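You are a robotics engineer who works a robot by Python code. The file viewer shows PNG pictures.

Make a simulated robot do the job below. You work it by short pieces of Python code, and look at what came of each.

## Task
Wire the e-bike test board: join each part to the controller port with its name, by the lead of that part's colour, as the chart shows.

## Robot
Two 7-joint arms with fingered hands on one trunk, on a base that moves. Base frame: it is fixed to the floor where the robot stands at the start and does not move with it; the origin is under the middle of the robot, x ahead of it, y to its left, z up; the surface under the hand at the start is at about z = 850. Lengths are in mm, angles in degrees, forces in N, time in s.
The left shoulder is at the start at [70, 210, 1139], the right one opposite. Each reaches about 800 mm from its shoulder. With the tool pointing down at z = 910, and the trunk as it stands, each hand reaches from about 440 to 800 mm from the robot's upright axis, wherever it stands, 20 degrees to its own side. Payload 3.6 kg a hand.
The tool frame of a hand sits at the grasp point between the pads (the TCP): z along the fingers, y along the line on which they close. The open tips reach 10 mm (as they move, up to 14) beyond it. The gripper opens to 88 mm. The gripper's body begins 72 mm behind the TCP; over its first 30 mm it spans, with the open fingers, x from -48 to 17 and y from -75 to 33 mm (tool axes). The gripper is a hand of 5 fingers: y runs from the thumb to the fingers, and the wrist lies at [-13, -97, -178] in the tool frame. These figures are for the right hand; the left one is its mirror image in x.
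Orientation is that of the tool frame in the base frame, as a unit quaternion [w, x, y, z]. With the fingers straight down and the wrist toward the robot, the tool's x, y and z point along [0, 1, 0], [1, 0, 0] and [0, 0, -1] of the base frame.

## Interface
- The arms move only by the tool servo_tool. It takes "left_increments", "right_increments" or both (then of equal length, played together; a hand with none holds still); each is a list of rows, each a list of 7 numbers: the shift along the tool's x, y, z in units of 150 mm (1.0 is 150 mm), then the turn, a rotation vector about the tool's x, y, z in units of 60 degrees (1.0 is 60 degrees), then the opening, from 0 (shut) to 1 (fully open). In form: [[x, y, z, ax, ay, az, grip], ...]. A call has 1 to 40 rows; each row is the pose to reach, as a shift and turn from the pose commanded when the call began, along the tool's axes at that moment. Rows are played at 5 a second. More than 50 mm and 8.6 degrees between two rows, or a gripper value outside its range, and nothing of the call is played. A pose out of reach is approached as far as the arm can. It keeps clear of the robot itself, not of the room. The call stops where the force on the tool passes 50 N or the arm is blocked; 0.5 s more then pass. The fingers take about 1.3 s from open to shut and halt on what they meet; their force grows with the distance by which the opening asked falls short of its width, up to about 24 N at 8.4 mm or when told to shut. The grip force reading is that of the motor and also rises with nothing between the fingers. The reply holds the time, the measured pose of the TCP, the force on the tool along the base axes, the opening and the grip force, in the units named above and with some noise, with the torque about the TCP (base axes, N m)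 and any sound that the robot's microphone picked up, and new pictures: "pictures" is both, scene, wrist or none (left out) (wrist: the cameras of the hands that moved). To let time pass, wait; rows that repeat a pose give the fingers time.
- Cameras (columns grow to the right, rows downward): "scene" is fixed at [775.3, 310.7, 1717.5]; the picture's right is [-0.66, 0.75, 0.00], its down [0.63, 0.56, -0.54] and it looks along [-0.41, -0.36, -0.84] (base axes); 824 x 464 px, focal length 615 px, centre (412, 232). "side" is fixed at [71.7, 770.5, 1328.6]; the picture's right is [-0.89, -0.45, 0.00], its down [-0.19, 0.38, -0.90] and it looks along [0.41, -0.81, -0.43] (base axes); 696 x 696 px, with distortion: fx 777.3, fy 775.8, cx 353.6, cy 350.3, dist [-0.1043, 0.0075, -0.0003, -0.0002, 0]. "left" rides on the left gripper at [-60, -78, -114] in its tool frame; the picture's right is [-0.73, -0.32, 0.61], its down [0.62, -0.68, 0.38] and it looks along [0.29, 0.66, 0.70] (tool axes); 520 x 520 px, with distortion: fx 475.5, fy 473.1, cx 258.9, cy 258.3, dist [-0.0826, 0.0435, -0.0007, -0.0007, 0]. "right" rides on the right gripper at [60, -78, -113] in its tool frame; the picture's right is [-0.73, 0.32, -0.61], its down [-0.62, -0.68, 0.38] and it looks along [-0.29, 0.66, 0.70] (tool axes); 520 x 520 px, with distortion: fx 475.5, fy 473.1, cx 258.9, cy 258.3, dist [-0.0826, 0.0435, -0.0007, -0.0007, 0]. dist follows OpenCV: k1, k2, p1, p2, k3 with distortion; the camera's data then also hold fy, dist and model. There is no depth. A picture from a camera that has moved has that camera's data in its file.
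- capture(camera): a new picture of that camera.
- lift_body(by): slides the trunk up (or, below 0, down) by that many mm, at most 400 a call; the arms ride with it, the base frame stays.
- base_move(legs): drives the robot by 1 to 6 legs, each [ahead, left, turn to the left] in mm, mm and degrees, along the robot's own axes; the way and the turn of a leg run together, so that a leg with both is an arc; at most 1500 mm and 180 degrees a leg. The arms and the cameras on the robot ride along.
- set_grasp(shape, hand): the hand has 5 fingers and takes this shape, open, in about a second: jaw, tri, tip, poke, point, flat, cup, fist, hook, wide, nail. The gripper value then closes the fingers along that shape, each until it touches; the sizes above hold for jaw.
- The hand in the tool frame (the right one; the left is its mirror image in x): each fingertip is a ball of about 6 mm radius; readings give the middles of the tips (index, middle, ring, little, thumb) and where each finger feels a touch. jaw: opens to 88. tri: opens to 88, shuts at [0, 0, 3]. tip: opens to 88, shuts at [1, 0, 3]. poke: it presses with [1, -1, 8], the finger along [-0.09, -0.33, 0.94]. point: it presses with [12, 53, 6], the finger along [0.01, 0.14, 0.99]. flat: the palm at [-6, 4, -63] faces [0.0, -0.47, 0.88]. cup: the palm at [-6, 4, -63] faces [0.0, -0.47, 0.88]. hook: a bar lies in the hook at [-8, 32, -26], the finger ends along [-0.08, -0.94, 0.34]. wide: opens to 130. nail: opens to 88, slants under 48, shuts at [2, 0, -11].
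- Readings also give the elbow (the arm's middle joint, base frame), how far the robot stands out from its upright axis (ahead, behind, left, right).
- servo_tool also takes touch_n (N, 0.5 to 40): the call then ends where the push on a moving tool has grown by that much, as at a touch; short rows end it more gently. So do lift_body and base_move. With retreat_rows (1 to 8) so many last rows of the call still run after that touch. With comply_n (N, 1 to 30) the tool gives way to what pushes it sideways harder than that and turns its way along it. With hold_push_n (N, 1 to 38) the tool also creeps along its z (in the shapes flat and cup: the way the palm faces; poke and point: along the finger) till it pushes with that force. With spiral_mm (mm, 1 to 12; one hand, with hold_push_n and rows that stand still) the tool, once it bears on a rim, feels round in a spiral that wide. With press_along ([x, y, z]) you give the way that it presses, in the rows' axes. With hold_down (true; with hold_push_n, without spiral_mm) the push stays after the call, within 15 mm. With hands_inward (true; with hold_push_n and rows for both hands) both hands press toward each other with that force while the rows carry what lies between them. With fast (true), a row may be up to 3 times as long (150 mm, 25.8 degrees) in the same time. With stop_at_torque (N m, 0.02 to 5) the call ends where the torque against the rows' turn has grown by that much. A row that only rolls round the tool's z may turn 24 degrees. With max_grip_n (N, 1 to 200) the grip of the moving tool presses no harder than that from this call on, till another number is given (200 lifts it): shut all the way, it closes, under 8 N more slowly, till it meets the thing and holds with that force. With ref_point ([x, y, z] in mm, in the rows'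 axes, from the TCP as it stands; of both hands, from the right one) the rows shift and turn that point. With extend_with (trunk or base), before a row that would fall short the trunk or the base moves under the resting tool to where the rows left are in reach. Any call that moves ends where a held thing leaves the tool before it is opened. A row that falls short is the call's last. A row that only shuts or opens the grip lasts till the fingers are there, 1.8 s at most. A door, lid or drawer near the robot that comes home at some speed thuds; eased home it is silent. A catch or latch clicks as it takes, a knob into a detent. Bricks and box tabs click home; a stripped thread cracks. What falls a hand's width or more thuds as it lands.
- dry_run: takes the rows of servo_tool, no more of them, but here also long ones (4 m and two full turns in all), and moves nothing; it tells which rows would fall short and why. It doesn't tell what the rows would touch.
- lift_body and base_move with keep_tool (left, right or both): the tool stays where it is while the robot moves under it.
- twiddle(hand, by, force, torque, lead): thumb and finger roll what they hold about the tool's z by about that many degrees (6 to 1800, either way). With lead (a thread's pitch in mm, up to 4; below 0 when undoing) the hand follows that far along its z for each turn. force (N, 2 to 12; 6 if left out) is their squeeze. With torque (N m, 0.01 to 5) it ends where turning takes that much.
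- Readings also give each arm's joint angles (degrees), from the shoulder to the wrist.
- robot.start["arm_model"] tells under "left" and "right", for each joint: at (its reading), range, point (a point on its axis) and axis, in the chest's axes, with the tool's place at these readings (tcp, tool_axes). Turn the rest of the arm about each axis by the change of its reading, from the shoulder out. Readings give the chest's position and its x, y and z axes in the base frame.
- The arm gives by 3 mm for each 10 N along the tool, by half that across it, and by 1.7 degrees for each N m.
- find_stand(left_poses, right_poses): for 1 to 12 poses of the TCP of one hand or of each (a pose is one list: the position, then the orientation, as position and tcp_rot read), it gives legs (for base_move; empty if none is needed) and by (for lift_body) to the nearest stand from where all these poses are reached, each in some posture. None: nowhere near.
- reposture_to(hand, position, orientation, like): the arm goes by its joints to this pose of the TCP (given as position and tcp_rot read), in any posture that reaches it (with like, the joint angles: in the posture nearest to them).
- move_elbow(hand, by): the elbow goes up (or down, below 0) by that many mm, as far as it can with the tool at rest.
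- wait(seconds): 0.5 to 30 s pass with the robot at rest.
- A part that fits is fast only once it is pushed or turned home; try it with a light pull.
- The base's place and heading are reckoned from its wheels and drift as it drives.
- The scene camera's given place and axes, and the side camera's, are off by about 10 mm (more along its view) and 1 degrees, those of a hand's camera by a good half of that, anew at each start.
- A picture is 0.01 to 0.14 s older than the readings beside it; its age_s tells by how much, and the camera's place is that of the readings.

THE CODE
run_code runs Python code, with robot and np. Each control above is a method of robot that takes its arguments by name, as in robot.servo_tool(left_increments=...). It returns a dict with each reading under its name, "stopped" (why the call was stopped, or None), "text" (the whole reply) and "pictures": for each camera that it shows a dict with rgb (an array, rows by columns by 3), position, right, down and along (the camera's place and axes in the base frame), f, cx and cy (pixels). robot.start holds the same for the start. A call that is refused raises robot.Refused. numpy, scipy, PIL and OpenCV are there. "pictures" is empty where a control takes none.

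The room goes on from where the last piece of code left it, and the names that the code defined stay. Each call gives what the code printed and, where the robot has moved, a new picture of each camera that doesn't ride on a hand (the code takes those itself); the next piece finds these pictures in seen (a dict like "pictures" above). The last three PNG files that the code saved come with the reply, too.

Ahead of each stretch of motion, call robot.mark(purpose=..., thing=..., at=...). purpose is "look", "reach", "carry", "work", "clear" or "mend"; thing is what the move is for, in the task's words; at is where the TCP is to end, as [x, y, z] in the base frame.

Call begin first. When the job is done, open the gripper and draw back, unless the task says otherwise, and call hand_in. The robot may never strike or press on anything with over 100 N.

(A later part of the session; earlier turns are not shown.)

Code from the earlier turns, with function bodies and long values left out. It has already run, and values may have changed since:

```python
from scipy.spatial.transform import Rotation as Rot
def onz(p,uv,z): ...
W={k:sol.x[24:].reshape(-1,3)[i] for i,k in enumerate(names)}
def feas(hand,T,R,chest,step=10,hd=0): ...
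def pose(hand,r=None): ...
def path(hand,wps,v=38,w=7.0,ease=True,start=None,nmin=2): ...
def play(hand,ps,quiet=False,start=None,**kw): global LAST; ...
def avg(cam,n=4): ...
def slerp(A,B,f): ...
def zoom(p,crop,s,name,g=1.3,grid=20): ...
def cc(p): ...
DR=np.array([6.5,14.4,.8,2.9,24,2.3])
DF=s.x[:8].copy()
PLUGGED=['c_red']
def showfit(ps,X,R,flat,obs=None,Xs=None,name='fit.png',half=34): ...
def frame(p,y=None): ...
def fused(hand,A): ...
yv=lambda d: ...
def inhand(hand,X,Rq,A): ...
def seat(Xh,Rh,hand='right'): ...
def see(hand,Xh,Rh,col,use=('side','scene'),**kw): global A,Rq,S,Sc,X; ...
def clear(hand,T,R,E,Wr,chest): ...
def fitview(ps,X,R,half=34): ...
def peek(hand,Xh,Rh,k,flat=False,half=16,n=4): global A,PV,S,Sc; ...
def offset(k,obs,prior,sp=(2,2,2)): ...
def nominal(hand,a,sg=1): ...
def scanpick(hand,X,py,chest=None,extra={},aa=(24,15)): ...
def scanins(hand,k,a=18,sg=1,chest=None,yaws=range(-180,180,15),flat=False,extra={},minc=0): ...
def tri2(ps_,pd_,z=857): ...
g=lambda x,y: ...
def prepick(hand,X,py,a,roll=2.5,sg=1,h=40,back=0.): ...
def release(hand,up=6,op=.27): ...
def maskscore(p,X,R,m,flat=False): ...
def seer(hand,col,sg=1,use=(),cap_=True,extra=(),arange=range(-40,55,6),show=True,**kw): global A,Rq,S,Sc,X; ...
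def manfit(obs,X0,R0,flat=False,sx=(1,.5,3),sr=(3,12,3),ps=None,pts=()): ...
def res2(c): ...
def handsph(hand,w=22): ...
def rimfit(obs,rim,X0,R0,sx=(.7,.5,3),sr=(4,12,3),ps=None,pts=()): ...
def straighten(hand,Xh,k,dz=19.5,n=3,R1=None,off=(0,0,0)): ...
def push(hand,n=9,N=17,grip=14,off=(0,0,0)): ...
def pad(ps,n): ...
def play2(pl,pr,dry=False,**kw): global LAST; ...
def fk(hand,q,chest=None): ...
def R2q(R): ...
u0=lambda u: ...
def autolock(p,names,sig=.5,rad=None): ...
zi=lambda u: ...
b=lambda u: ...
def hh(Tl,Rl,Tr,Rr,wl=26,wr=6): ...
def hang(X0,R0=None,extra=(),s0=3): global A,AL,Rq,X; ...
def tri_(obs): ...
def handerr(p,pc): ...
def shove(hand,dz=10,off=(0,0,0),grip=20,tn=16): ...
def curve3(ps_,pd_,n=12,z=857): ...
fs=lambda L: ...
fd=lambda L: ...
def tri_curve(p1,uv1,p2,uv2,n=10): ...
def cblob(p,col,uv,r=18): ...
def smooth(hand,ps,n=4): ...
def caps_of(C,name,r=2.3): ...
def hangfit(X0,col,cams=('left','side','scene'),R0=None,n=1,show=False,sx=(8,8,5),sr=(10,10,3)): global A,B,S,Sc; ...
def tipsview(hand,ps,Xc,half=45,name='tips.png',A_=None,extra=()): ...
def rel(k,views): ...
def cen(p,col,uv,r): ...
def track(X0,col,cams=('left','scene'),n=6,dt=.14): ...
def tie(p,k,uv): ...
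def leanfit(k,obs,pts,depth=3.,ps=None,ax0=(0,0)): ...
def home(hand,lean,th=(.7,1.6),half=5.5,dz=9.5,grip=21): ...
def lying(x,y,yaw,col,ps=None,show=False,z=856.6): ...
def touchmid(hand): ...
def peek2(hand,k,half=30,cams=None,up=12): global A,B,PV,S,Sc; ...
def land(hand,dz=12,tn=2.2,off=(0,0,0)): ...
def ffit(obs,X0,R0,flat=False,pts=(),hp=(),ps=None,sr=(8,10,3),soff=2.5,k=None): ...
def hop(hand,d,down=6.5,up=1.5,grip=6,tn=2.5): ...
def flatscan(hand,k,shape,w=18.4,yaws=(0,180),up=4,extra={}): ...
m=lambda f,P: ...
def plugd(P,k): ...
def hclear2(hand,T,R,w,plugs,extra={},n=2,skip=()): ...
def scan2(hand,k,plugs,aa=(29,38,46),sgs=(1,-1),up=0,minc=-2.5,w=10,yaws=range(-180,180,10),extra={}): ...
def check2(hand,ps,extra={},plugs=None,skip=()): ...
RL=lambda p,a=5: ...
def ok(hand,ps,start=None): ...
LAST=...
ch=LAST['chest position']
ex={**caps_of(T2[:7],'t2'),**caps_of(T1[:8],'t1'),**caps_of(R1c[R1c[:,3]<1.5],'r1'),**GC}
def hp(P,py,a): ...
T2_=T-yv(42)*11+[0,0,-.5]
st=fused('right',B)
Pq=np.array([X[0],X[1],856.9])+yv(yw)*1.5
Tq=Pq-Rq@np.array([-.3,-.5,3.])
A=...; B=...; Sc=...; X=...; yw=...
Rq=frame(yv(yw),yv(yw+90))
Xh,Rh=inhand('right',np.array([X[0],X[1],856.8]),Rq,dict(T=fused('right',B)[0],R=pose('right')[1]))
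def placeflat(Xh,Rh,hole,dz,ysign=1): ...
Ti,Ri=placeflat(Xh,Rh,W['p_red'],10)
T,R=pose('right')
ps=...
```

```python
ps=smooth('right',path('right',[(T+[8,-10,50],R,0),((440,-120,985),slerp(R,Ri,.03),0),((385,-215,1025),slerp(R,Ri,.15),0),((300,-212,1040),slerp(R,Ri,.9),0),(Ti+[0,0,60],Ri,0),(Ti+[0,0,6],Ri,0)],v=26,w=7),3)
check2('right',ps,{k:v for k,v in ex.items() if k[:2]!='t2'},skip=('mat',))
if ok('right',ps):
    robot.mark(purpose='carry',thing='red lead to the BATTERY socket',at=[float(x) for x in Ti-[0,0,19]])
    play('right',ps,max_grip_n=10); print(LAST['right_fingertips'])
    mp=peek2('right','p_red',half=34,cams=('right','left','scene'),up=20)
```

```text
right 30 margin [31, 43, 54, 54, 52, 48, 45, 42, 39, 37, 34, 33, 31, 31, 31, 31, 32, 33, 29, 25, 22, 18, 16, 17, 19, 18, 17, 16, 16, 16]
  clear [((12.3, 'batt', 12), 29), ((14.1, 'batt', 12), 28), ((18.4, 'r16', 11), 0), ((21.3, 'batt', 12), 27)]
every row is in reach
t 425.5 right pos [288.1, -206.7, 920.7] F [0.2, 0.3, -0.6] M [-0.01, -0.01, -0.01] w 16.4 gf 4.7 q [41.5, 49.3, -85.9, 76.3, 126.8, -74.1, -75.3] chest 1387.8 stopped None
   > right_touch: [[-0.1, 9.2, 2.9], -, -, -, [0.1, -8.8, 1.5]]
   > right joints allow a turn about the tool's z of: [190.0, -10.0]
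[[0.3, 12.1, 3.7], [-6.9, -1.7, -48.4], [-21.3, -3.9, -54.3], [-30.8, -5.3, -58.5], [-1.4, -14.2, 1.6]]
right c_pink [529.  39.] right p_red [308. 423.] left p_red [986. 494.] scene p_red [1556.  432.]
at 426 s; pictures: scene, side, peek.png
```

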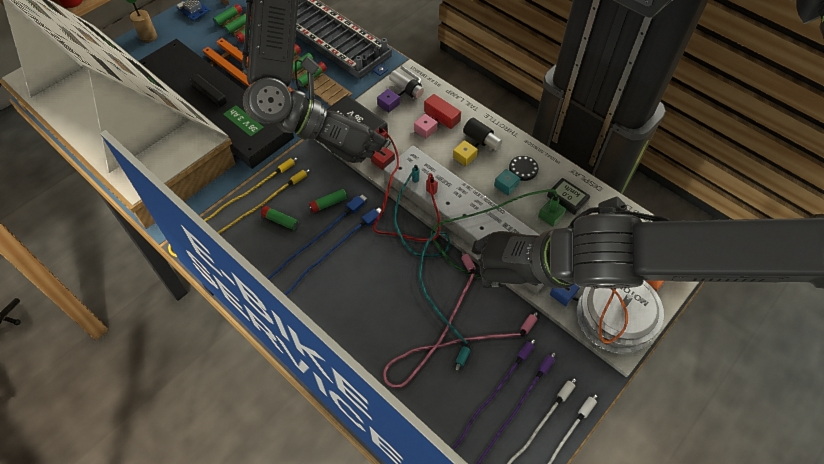

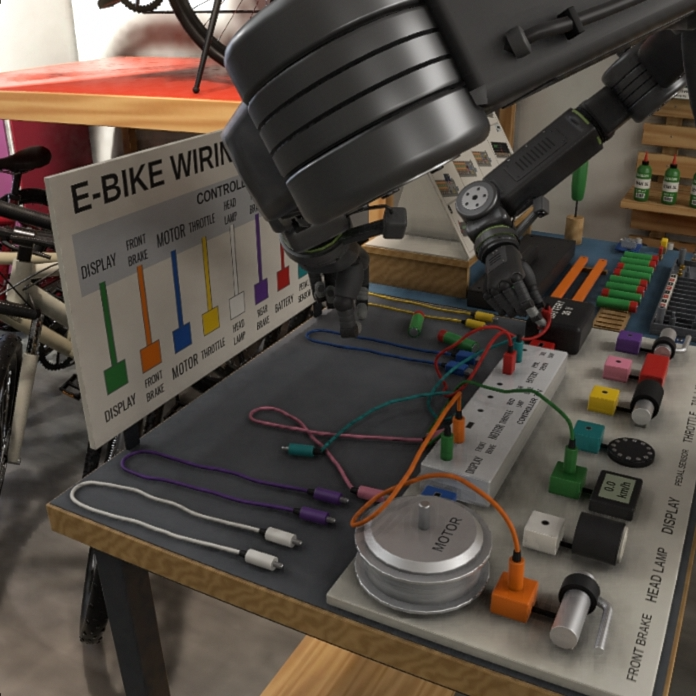

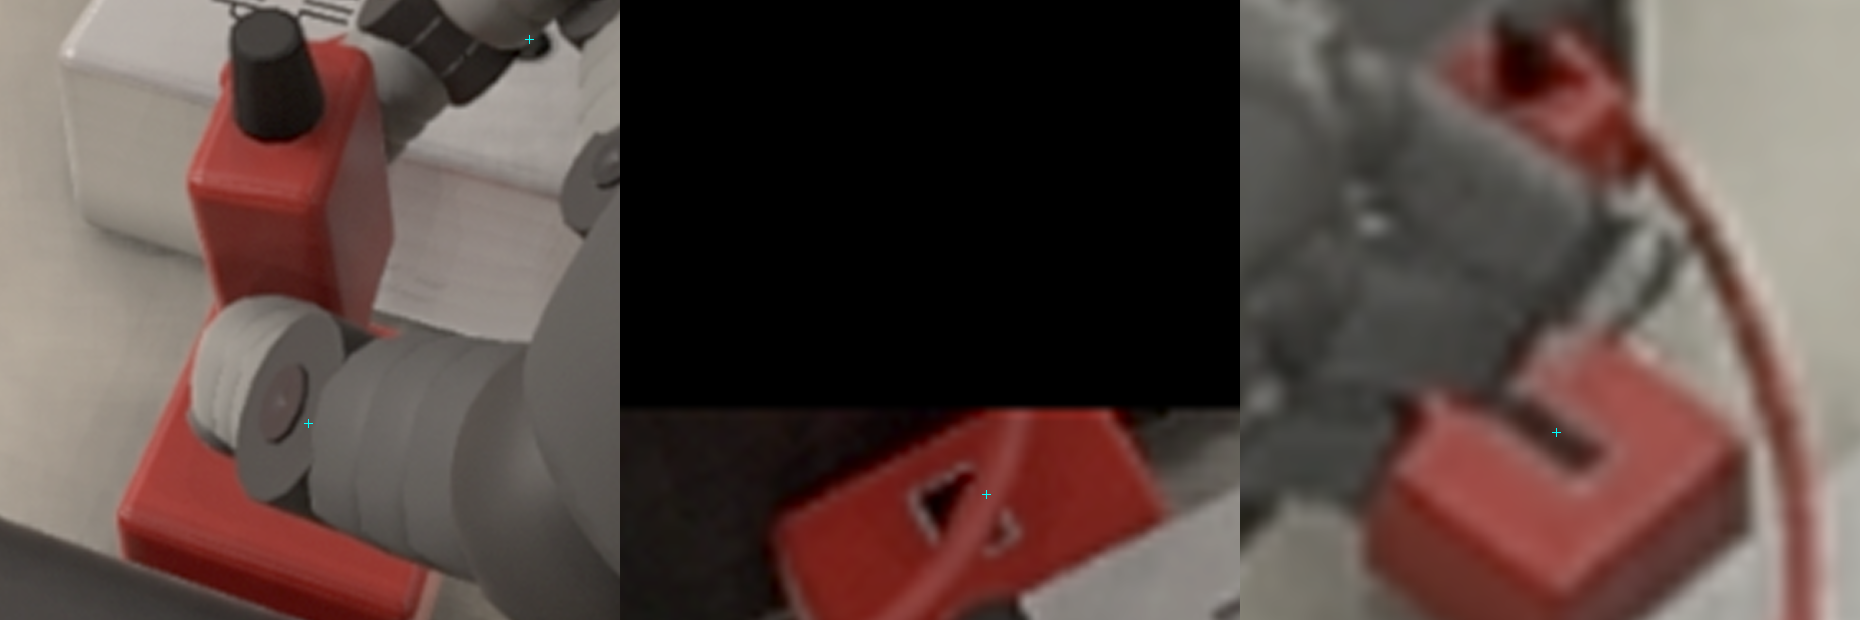

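```python
S=avg('side',12); zd=zoom(S,(515,305,570,365),16,'zd.png',1.6); zb=zoom(B,(130,150,400,500),4,'zb.png',1.5)
T,R=fused('right',B); Xw=T+R@Xh; Rw=R@Rh; print(Xw-W['p_red'],Rw.round(2))
showfit([B,S,Sc],Xw,Rw,True)
```

```text
[ 0.3 -1.4 38.2] [[-1. -0. -0.]
 [-0.  1.  0.]
 [ 0.  0. -1.]]
at 426 s; pictures: zd.png, zb.png, fit.png
```

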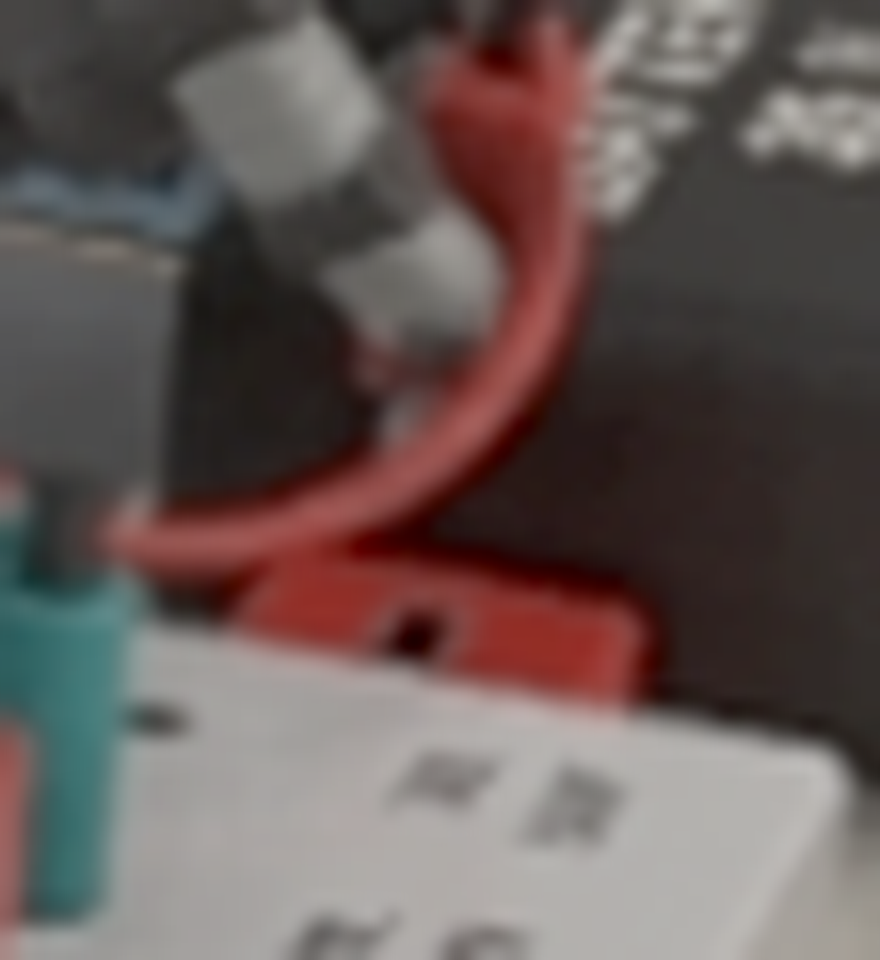

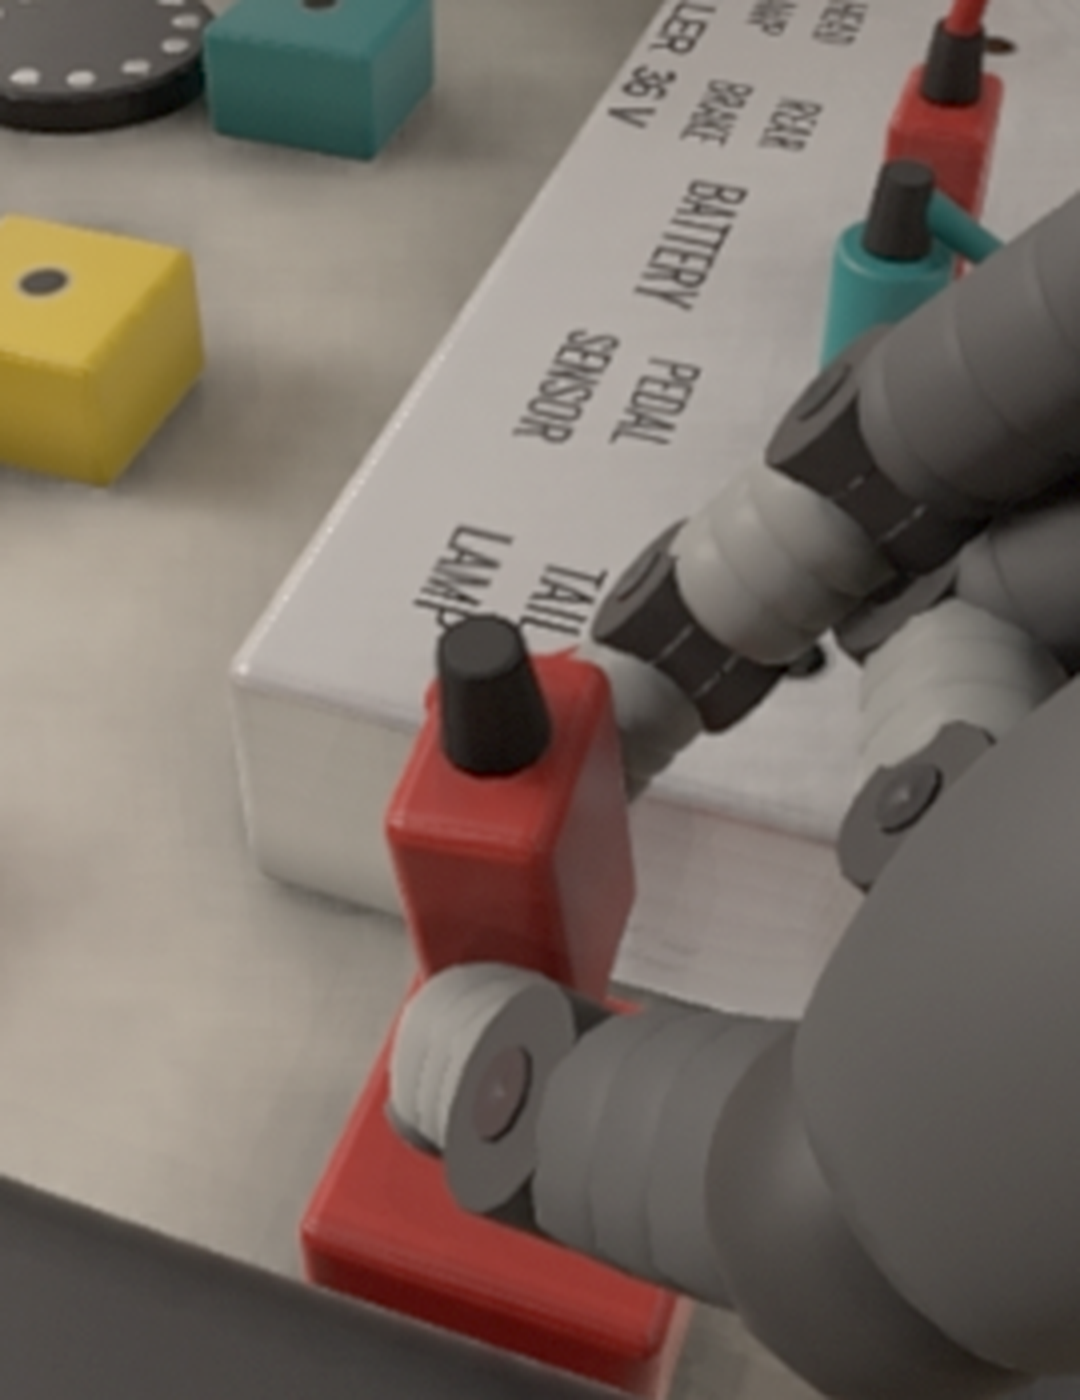

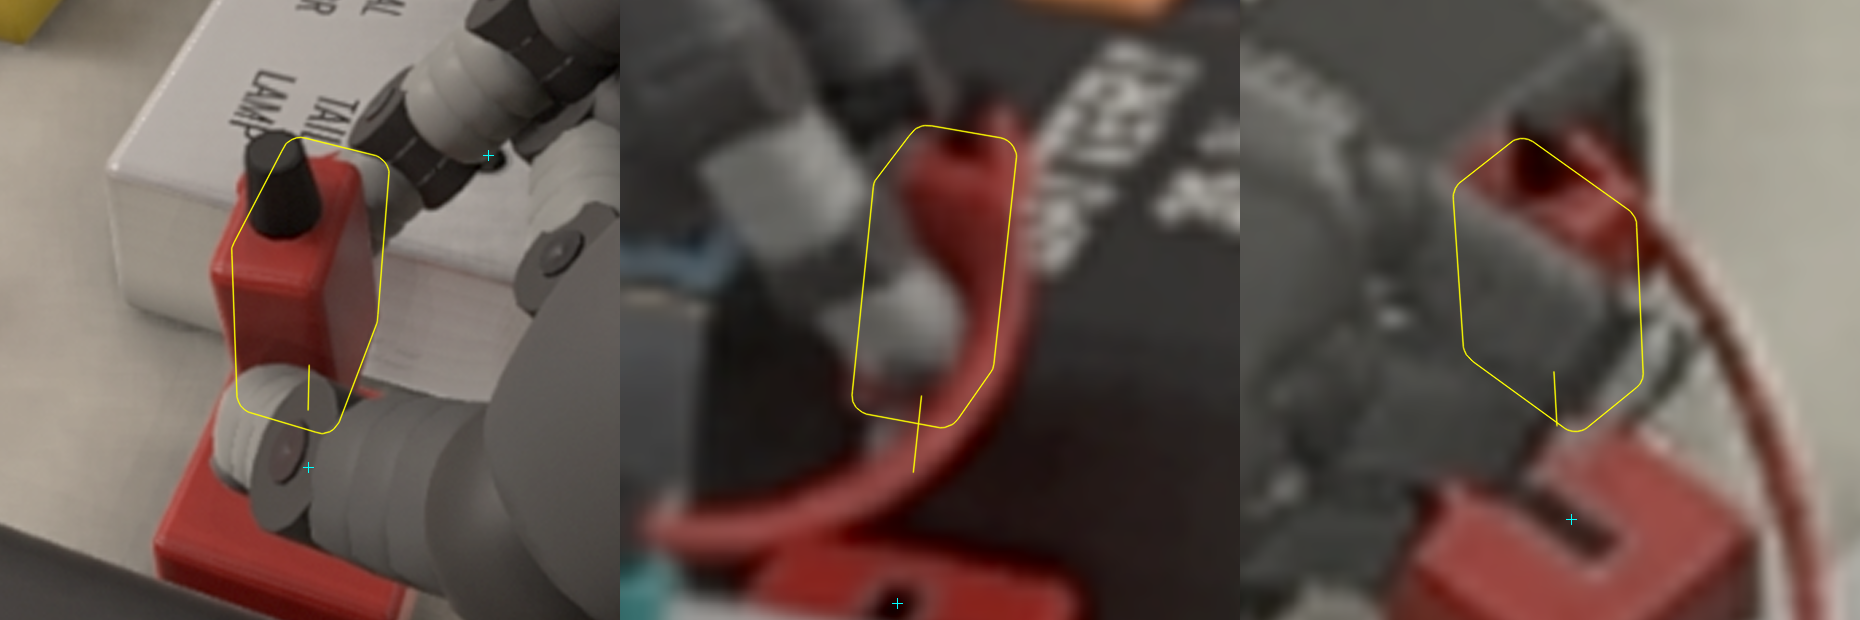

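```python
fv=fitview([B,S,Sc],Xw,Rw); c=W['p_red']
obs=[(B,'b',m(zb,[(415,760),(403,790),(389,825),(396,870),(410,925),(424,970),(590,662),(608,680),(619,740),(628,810),(636,888),(622,945),(607,995),(540,657)])),
     (S,'b',m(zd,[(352,370),(428,90)])),(S,'p',m(zd,[(380,430)])),(Sc,'b',[fv[2](*p) for p in[(1450,168),(1475,140),(1645,270)]])]
pts=[(B,zb(482,652),-23,.6),(Sc,fv[2](1531,135),-23,.6)]
hp_=[(B,zb(43,282),W['p_yellow'],1.),(B,zb(802,660),W['c_pink'],.8),(B,zb(312,1228),c+[-14.3,-14.3,-.5],1.2),(B,zb(655,1340),c+[14.3,-14.3,-.5],1.2)]
Xf,Rf,off=ffit(obs,Xw,Rw,True,pts=pts,hp=hp_,ps=[B,S,Sc],sr=(12,12,10),k='p_red'); print(Rf.round(2))
```

```text
ffit [-0.7 -0.9  0.3 -4.7 -5.9 -4.5 -0.3  0.6  0.7] res [-0.2  0.   0.3 -0.4 -0.2 -0.8 -0.2 -0.7  0.2  0.4 -0.2 -0.4 -1.2 -0.7  2.1 -0.2  2.1  0.9  1.6  0.8  0.2  0.4  1.1 -2.5  0.2 -0.7 -0.4  0.8  0.1 -0.5 -2.2 -0.4] axis [ 0.1  0.1 -1. ]
   ball-hole [ 1.8 -0.3 15.6] centre [-0.4 -2.3 38.5]
[[-1.  -0.1  0.1]
 [-0.1  1.   0.1]
 [-0.1  0.1 -1. ]]
at 426 s; pictures: fit.png
```

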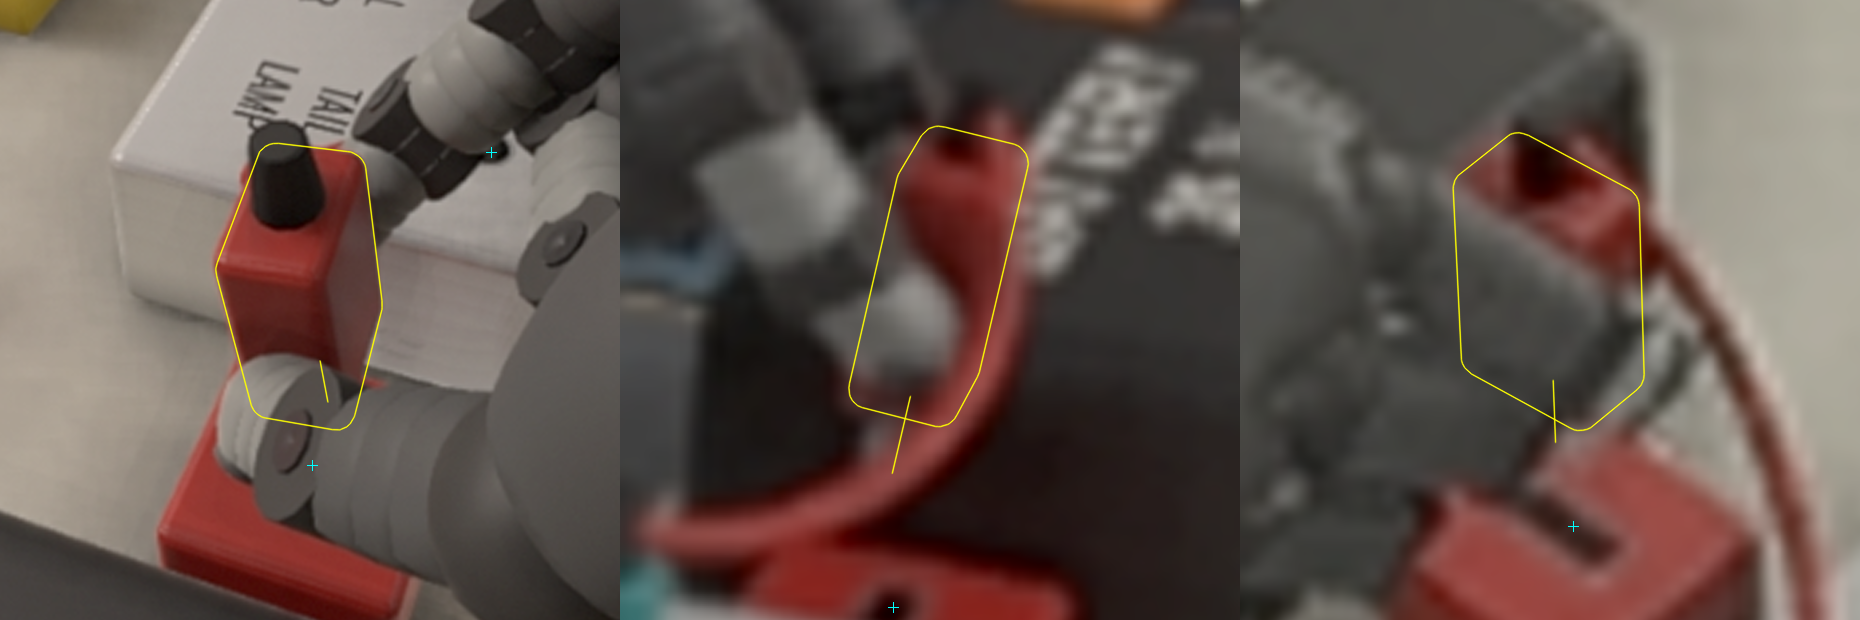

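```python
def upright(hand,P,Xf,Rf,k,dz,fr=1.,flat=True,ysign=None,dxy=(0,0)):
    """hand pose that puts the measured plug upright with its tip dz over hole k"""
    T,R=fused(hand,P); L=DF[6] if flat else DR[4]; tip=Xf+L*Rf[:,2]
    if flat:
        ys=np.sign(Rf[1,1]); dR=frame(np.array([0,0,-1.]),np.array([0,ys,0]))@Rf.T; rv=Rot.from_matrix(dR).as_rotvec()
    else:
        ax=np.cross(Rf[:,2],[0,0,-1.]); rv=ax/np.linalg.norm(ax)*np.arcsin(np.linalg.norm(ax))
    dR=Rot.from_rotvec(rv*fr).as_matrix()
    return W[k]+[dxy[0],dxy[1],dz]+dR@(T-tip),dR@R,(T,R)
Tn,Rn,st=upright('right',B,Xf+[.3,0,0],Rf,'p_red',2.5,fr=np.array([1,.7,1]))
ps=path('right',[(Tn+[0,0,4],Rn,0),(Tn,Rn,0)],v=6,w=3,start=st); check2('right',ps,ex,skip=('p_red',))
if ok('right',ps,st):
    play('right',ps,start=st,max_grip_n=10); print(LAST['right_fingertips'])
    B=avg('right',3); S=avg('side',12); Sc=avg('scene',8)
    T,R=fused('right',B); Xh,Rh=st[1].T@(Xf+[.3,0,0]-st[0]),st[1].T@Rf; Xw=T+R@Xh; Rw=R@Rh; print(Xw+Rw[:,2]*DF[6]-W['p_red'],Rw.round(2))
    showfit([B,S,Sc],Xw,Rw,True); zb=zoom(B,(130,150,400,500),4,'zb.png',1.5)
```

```text
right 5 margin [15, 16, 16, 16, 16]
  clear [((6.4, 'batt', 14), 4), ((7.4, 'batt', 13), 3), ((8.3, 'batt', 13), 2), ((9.4, 'batt', 12), 1)]
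every row is in reach
t 426.9 right pos [285.6, -205.4, 908.3] F [-0.4, 0.5, 1.1] M [-0.01, 0.01, -0.02] w 16.5 gf 4.8 q [40.8, 47.7, -86.6, 73.3, 126.7, -72.6, -69.5] chest 1387.8 stopped None
   > right_touch: [[-0.2, 8.9, 3.2], -, -, -, [-1.1, -9.7, 2.2]]
   > right joints allow a turn about the tool's z of: [180.0, -10.0]
[[0.3, 12.1, 3.7], [-6.9, -1.7, -48.4], [-21.3, -3.9, -54.3], [-30.8, -5.3, -58.5], [-1.4, -14.2, 1.6]]
[-0.4 -0.6  3.1] [[-1. -0.  0.]
 [-0.  1.  0.]
 [-0.  0. -1.]]
at 428 s; pictures: scene, side, fit.png, zb.png
```

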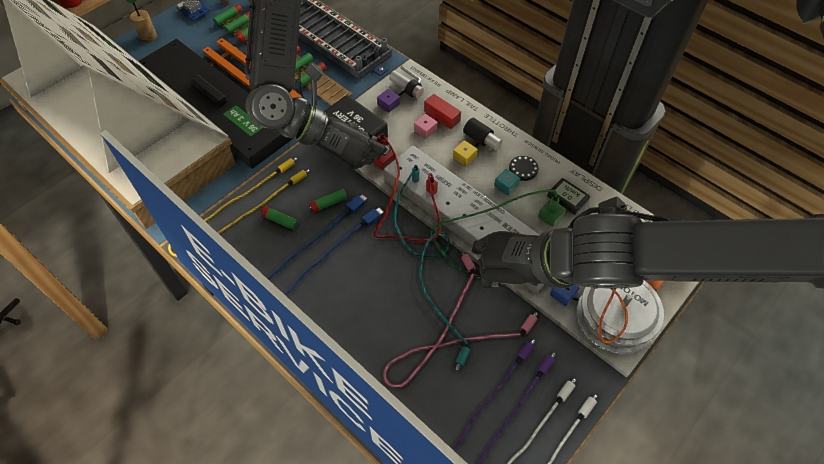

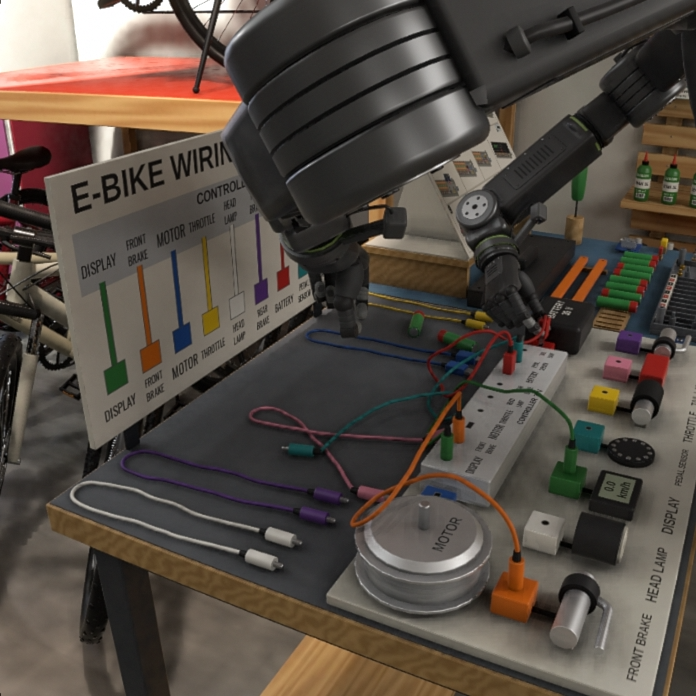

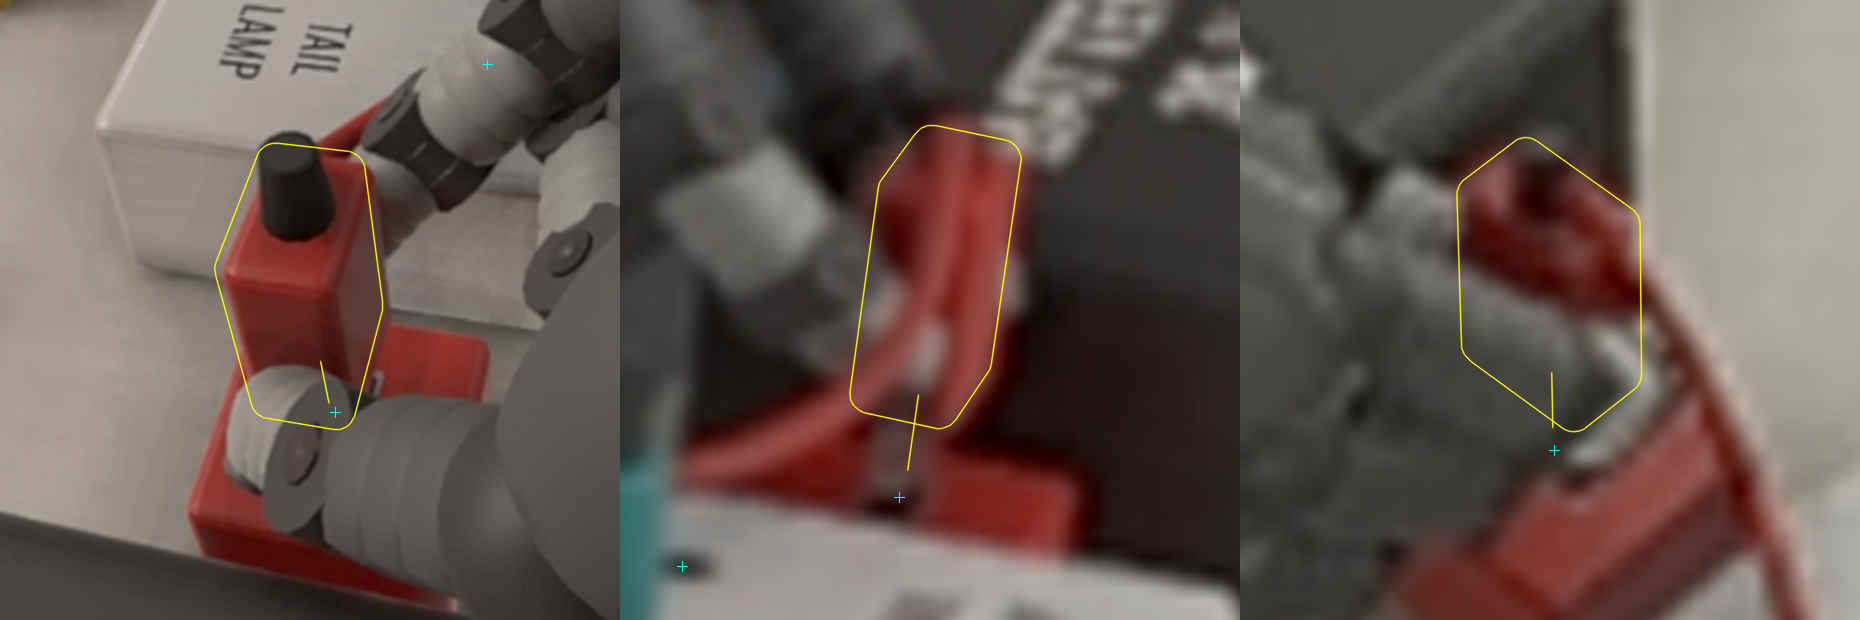

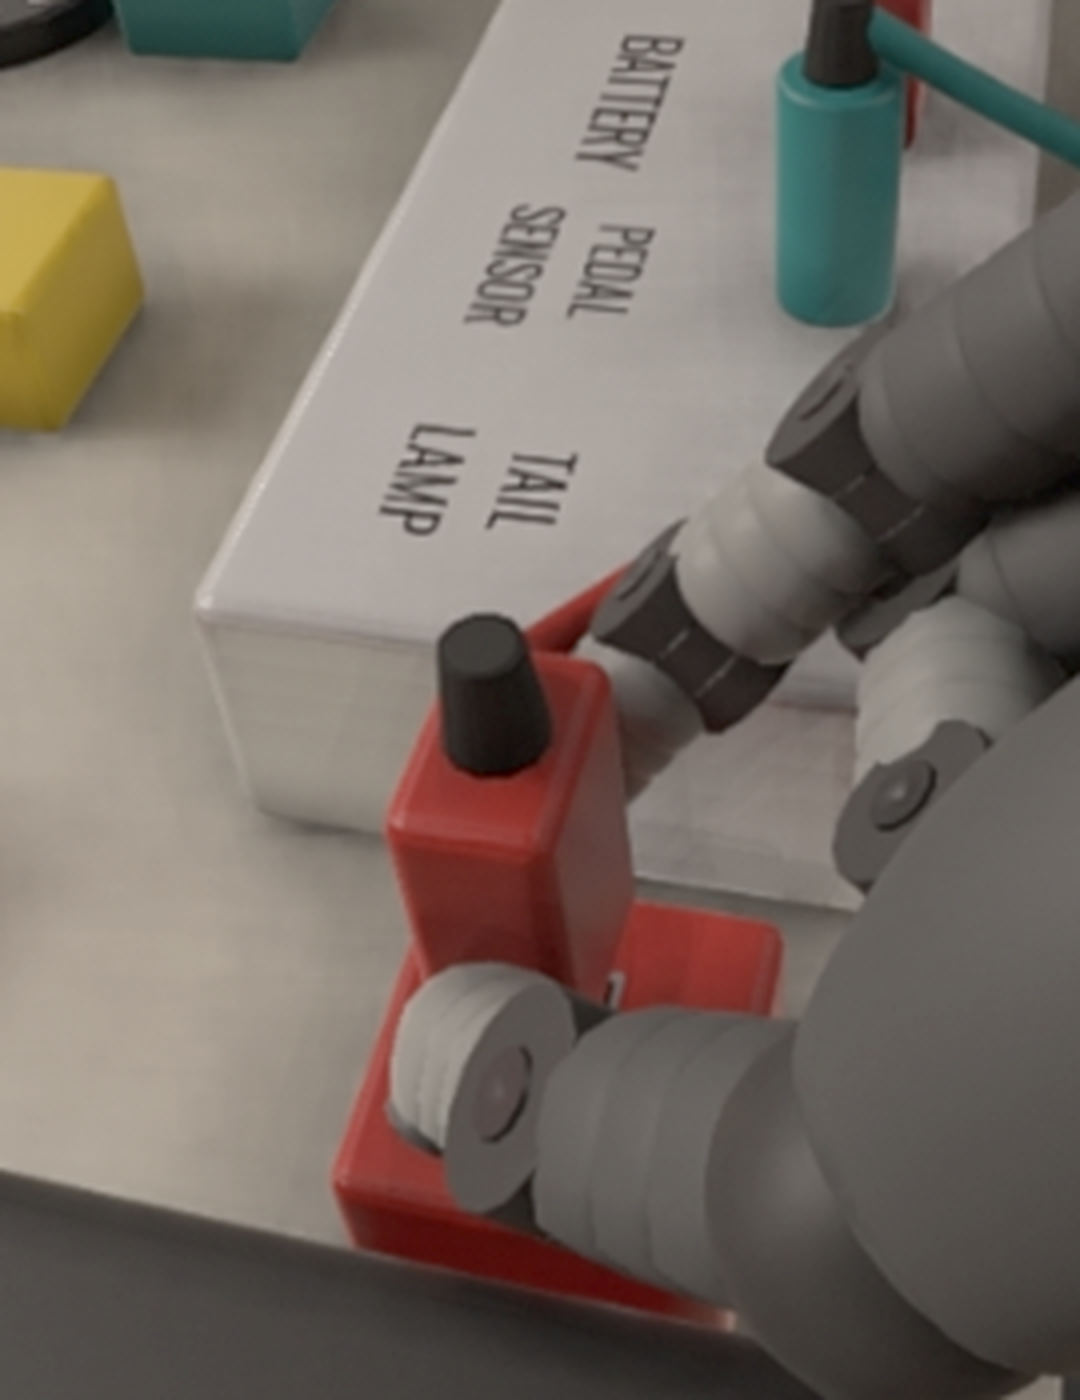

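```python
fv=fitview([B,S,Sc],Xw,Rw)
obs=[(B,'b',m(zb,[(430,735),(415,765),(403,792),(389,825),(396,870),(410,925),(424,970),(590,661),(609,680),(619,740),(628,810),(635,888),(621,945),(603,998),(545,655)])),
     (S,'b',[fv[1](*p) for p in[(1030,170),(1012,260),(992,350),(866,190)]]),(S,'p',[fv[1](*p) for p in[(874,450),(922,455)]]),(Sc,'b',[fv[2](*p) for p in[(1456,185),(1485,155)]])]
pts=[(B,zb(482,649),-23,.6),(Sc,fv[2](1545,152),-23,.8)]
hp_=[(B,zb(345,1178),c+[-14.3,-14.3,-.5],1.),(B,zb(770,936),c+[14.3,14.3,-.5],1.),(B,zb(834,297),W['c_teal'],1.5)]
Xf,Rf,off=ffit(obs,Xw,Rw,True,pts=pts,hp=hp_,ps=[B,S,Sc],sr=(12,12,10),k='p_red'); print(Rf.round(2))
q=dict(B); q['position']=B['position']+off; print('rim corner',onz(cc(q),zb(622,975),c[2])-c,'inner',onz(cc(q),zb(612,988),c[2])-c)
```

```text
ffit [ 0.2  0.   0.6  0.5  0.1  1.1 -0.7 -0.1  2.5] res [-1.8 -0.8 -0.5 -0.1  0.1  0.2 -0.6  0.  -0.6 -0.   0.3 -0.5 -0.2 -1.3 -0.   2.2  1.2 -0.1  1.4  0.8 -1.   0.1  0.5  0.8  0.5  0.1 -1.2  0.3 -0.5 -1.7  0.   0.3  0.9] axis [ 0. -0. -1.]
   ball-hole [-0.3 -0.8  3.7] centre [-0.9 -0.6 26.8]
[[-1.  0.  0.]
 [ 0.  1. -0.]
 [-0. -0. -1.]]
rim corner [3.3 7.9 0. ] inner [2.7 6.5 0. ]
at 428 s; pictures: fit.png
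```

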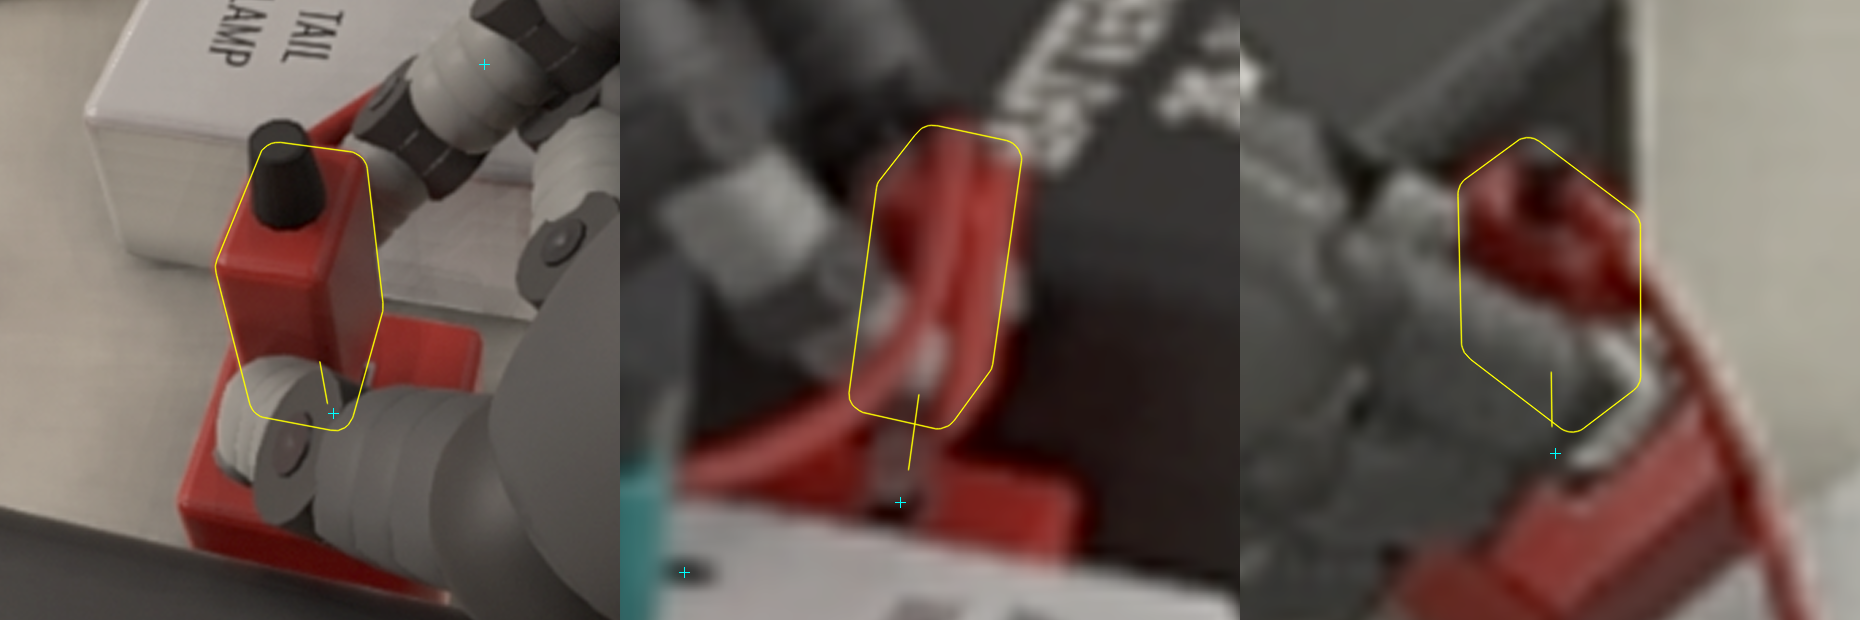

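```python
robot.mark(purpose='work',thing='red lead into the BATTERY socket',at=[286,-204.5,895])
T,R=fused('right',B); o=np.array([.2,.8,0])
play('right',[(T+o+[0,0,-d],R,0) for d in(1.5,4.5,7.5,10)],start=(T,R),touch_n=3.5,max_grip_n=12); print('moved',(pose('right')[0]-T).round(1),LAST['right_fingertips'])
```

```text
t 429.6 right pos [288.1, -203.2, 902.7] F [-0.5, 0.3, -0.7] M [-0.01, 0.02, 0.03] w 14.5 gf 8.6 q [40.3, 46.6, -86.3, 71.7, 126.5, -72.8, -70.1] chest 1387.8 stopped stopped in row 4 (right hand): the force on the tool changed by as much as was asked; the commanded pose now lies on the row's line, as far along as the tool got
   > right_touch: [[1.6, 8.3, 2.5], -, -, -, [0.1, -9.9, 2.1]]
   > right joints allow a turn about the tool's z of: [180.0, -10.0]
   > stopped in row 4 (right hand): the force on the tool changed by as much as was asked; the commanded pose now lies on the row's line, as far along as the tool got
moved [ 2.2  1.8 -5.6] [[1.5, 12.5, 3.3], [-6.0, -1.6, -49.7], [-20.4, -2.4, -54.9], [-31.2, -4.5, -59.7], [-0.3, -12.4, 1.2]]
at 430 s; pictures: scene, side
```

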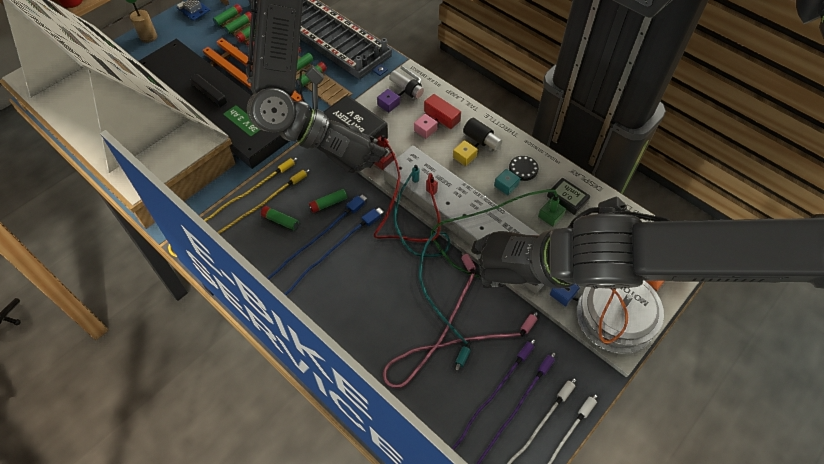

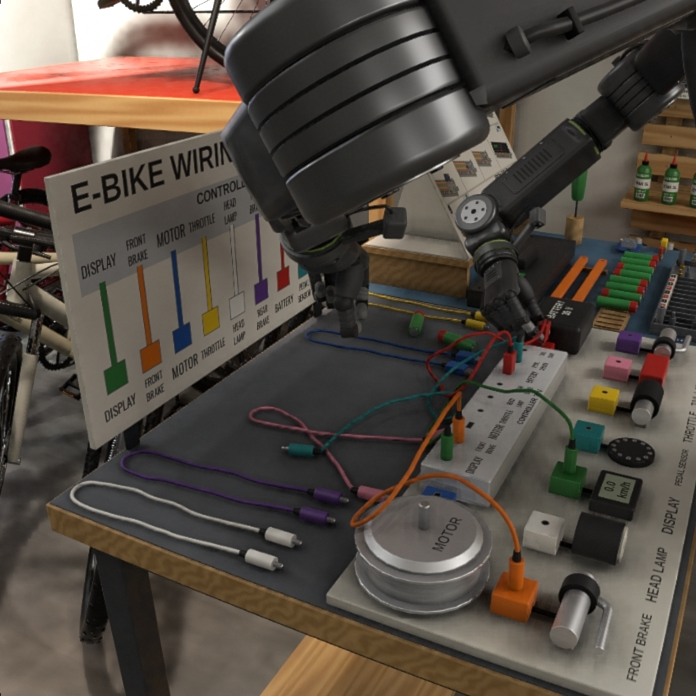

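```python
B=avg('right',3); S=avg('side',12); Sc=avg('scene',8)
T,R=fused('right',B); print(T); Xw=T+R@Xh; Rw=R@Rh; print(Xw+Rw[:,2]*DF[6]-W['p_red'],Rw.round(2))
showfit([B,S,Sc],Xw,Rw,True); zb=zoom(B,(130,150,400,500),4,'zb.png',1.5); zd=zoom(S,(515,305,570,365),16,'zd.png',1.6)
```

```text
[ 286.9 -203.5  902.8]
[ 0.6  0.9 -2.5] [[-1. -0.  0.]
 [-0.  1.  0.]
 [-0.  0. -1.]]
at 430 s; pictures: fit.png, zb.png, zd.png
```

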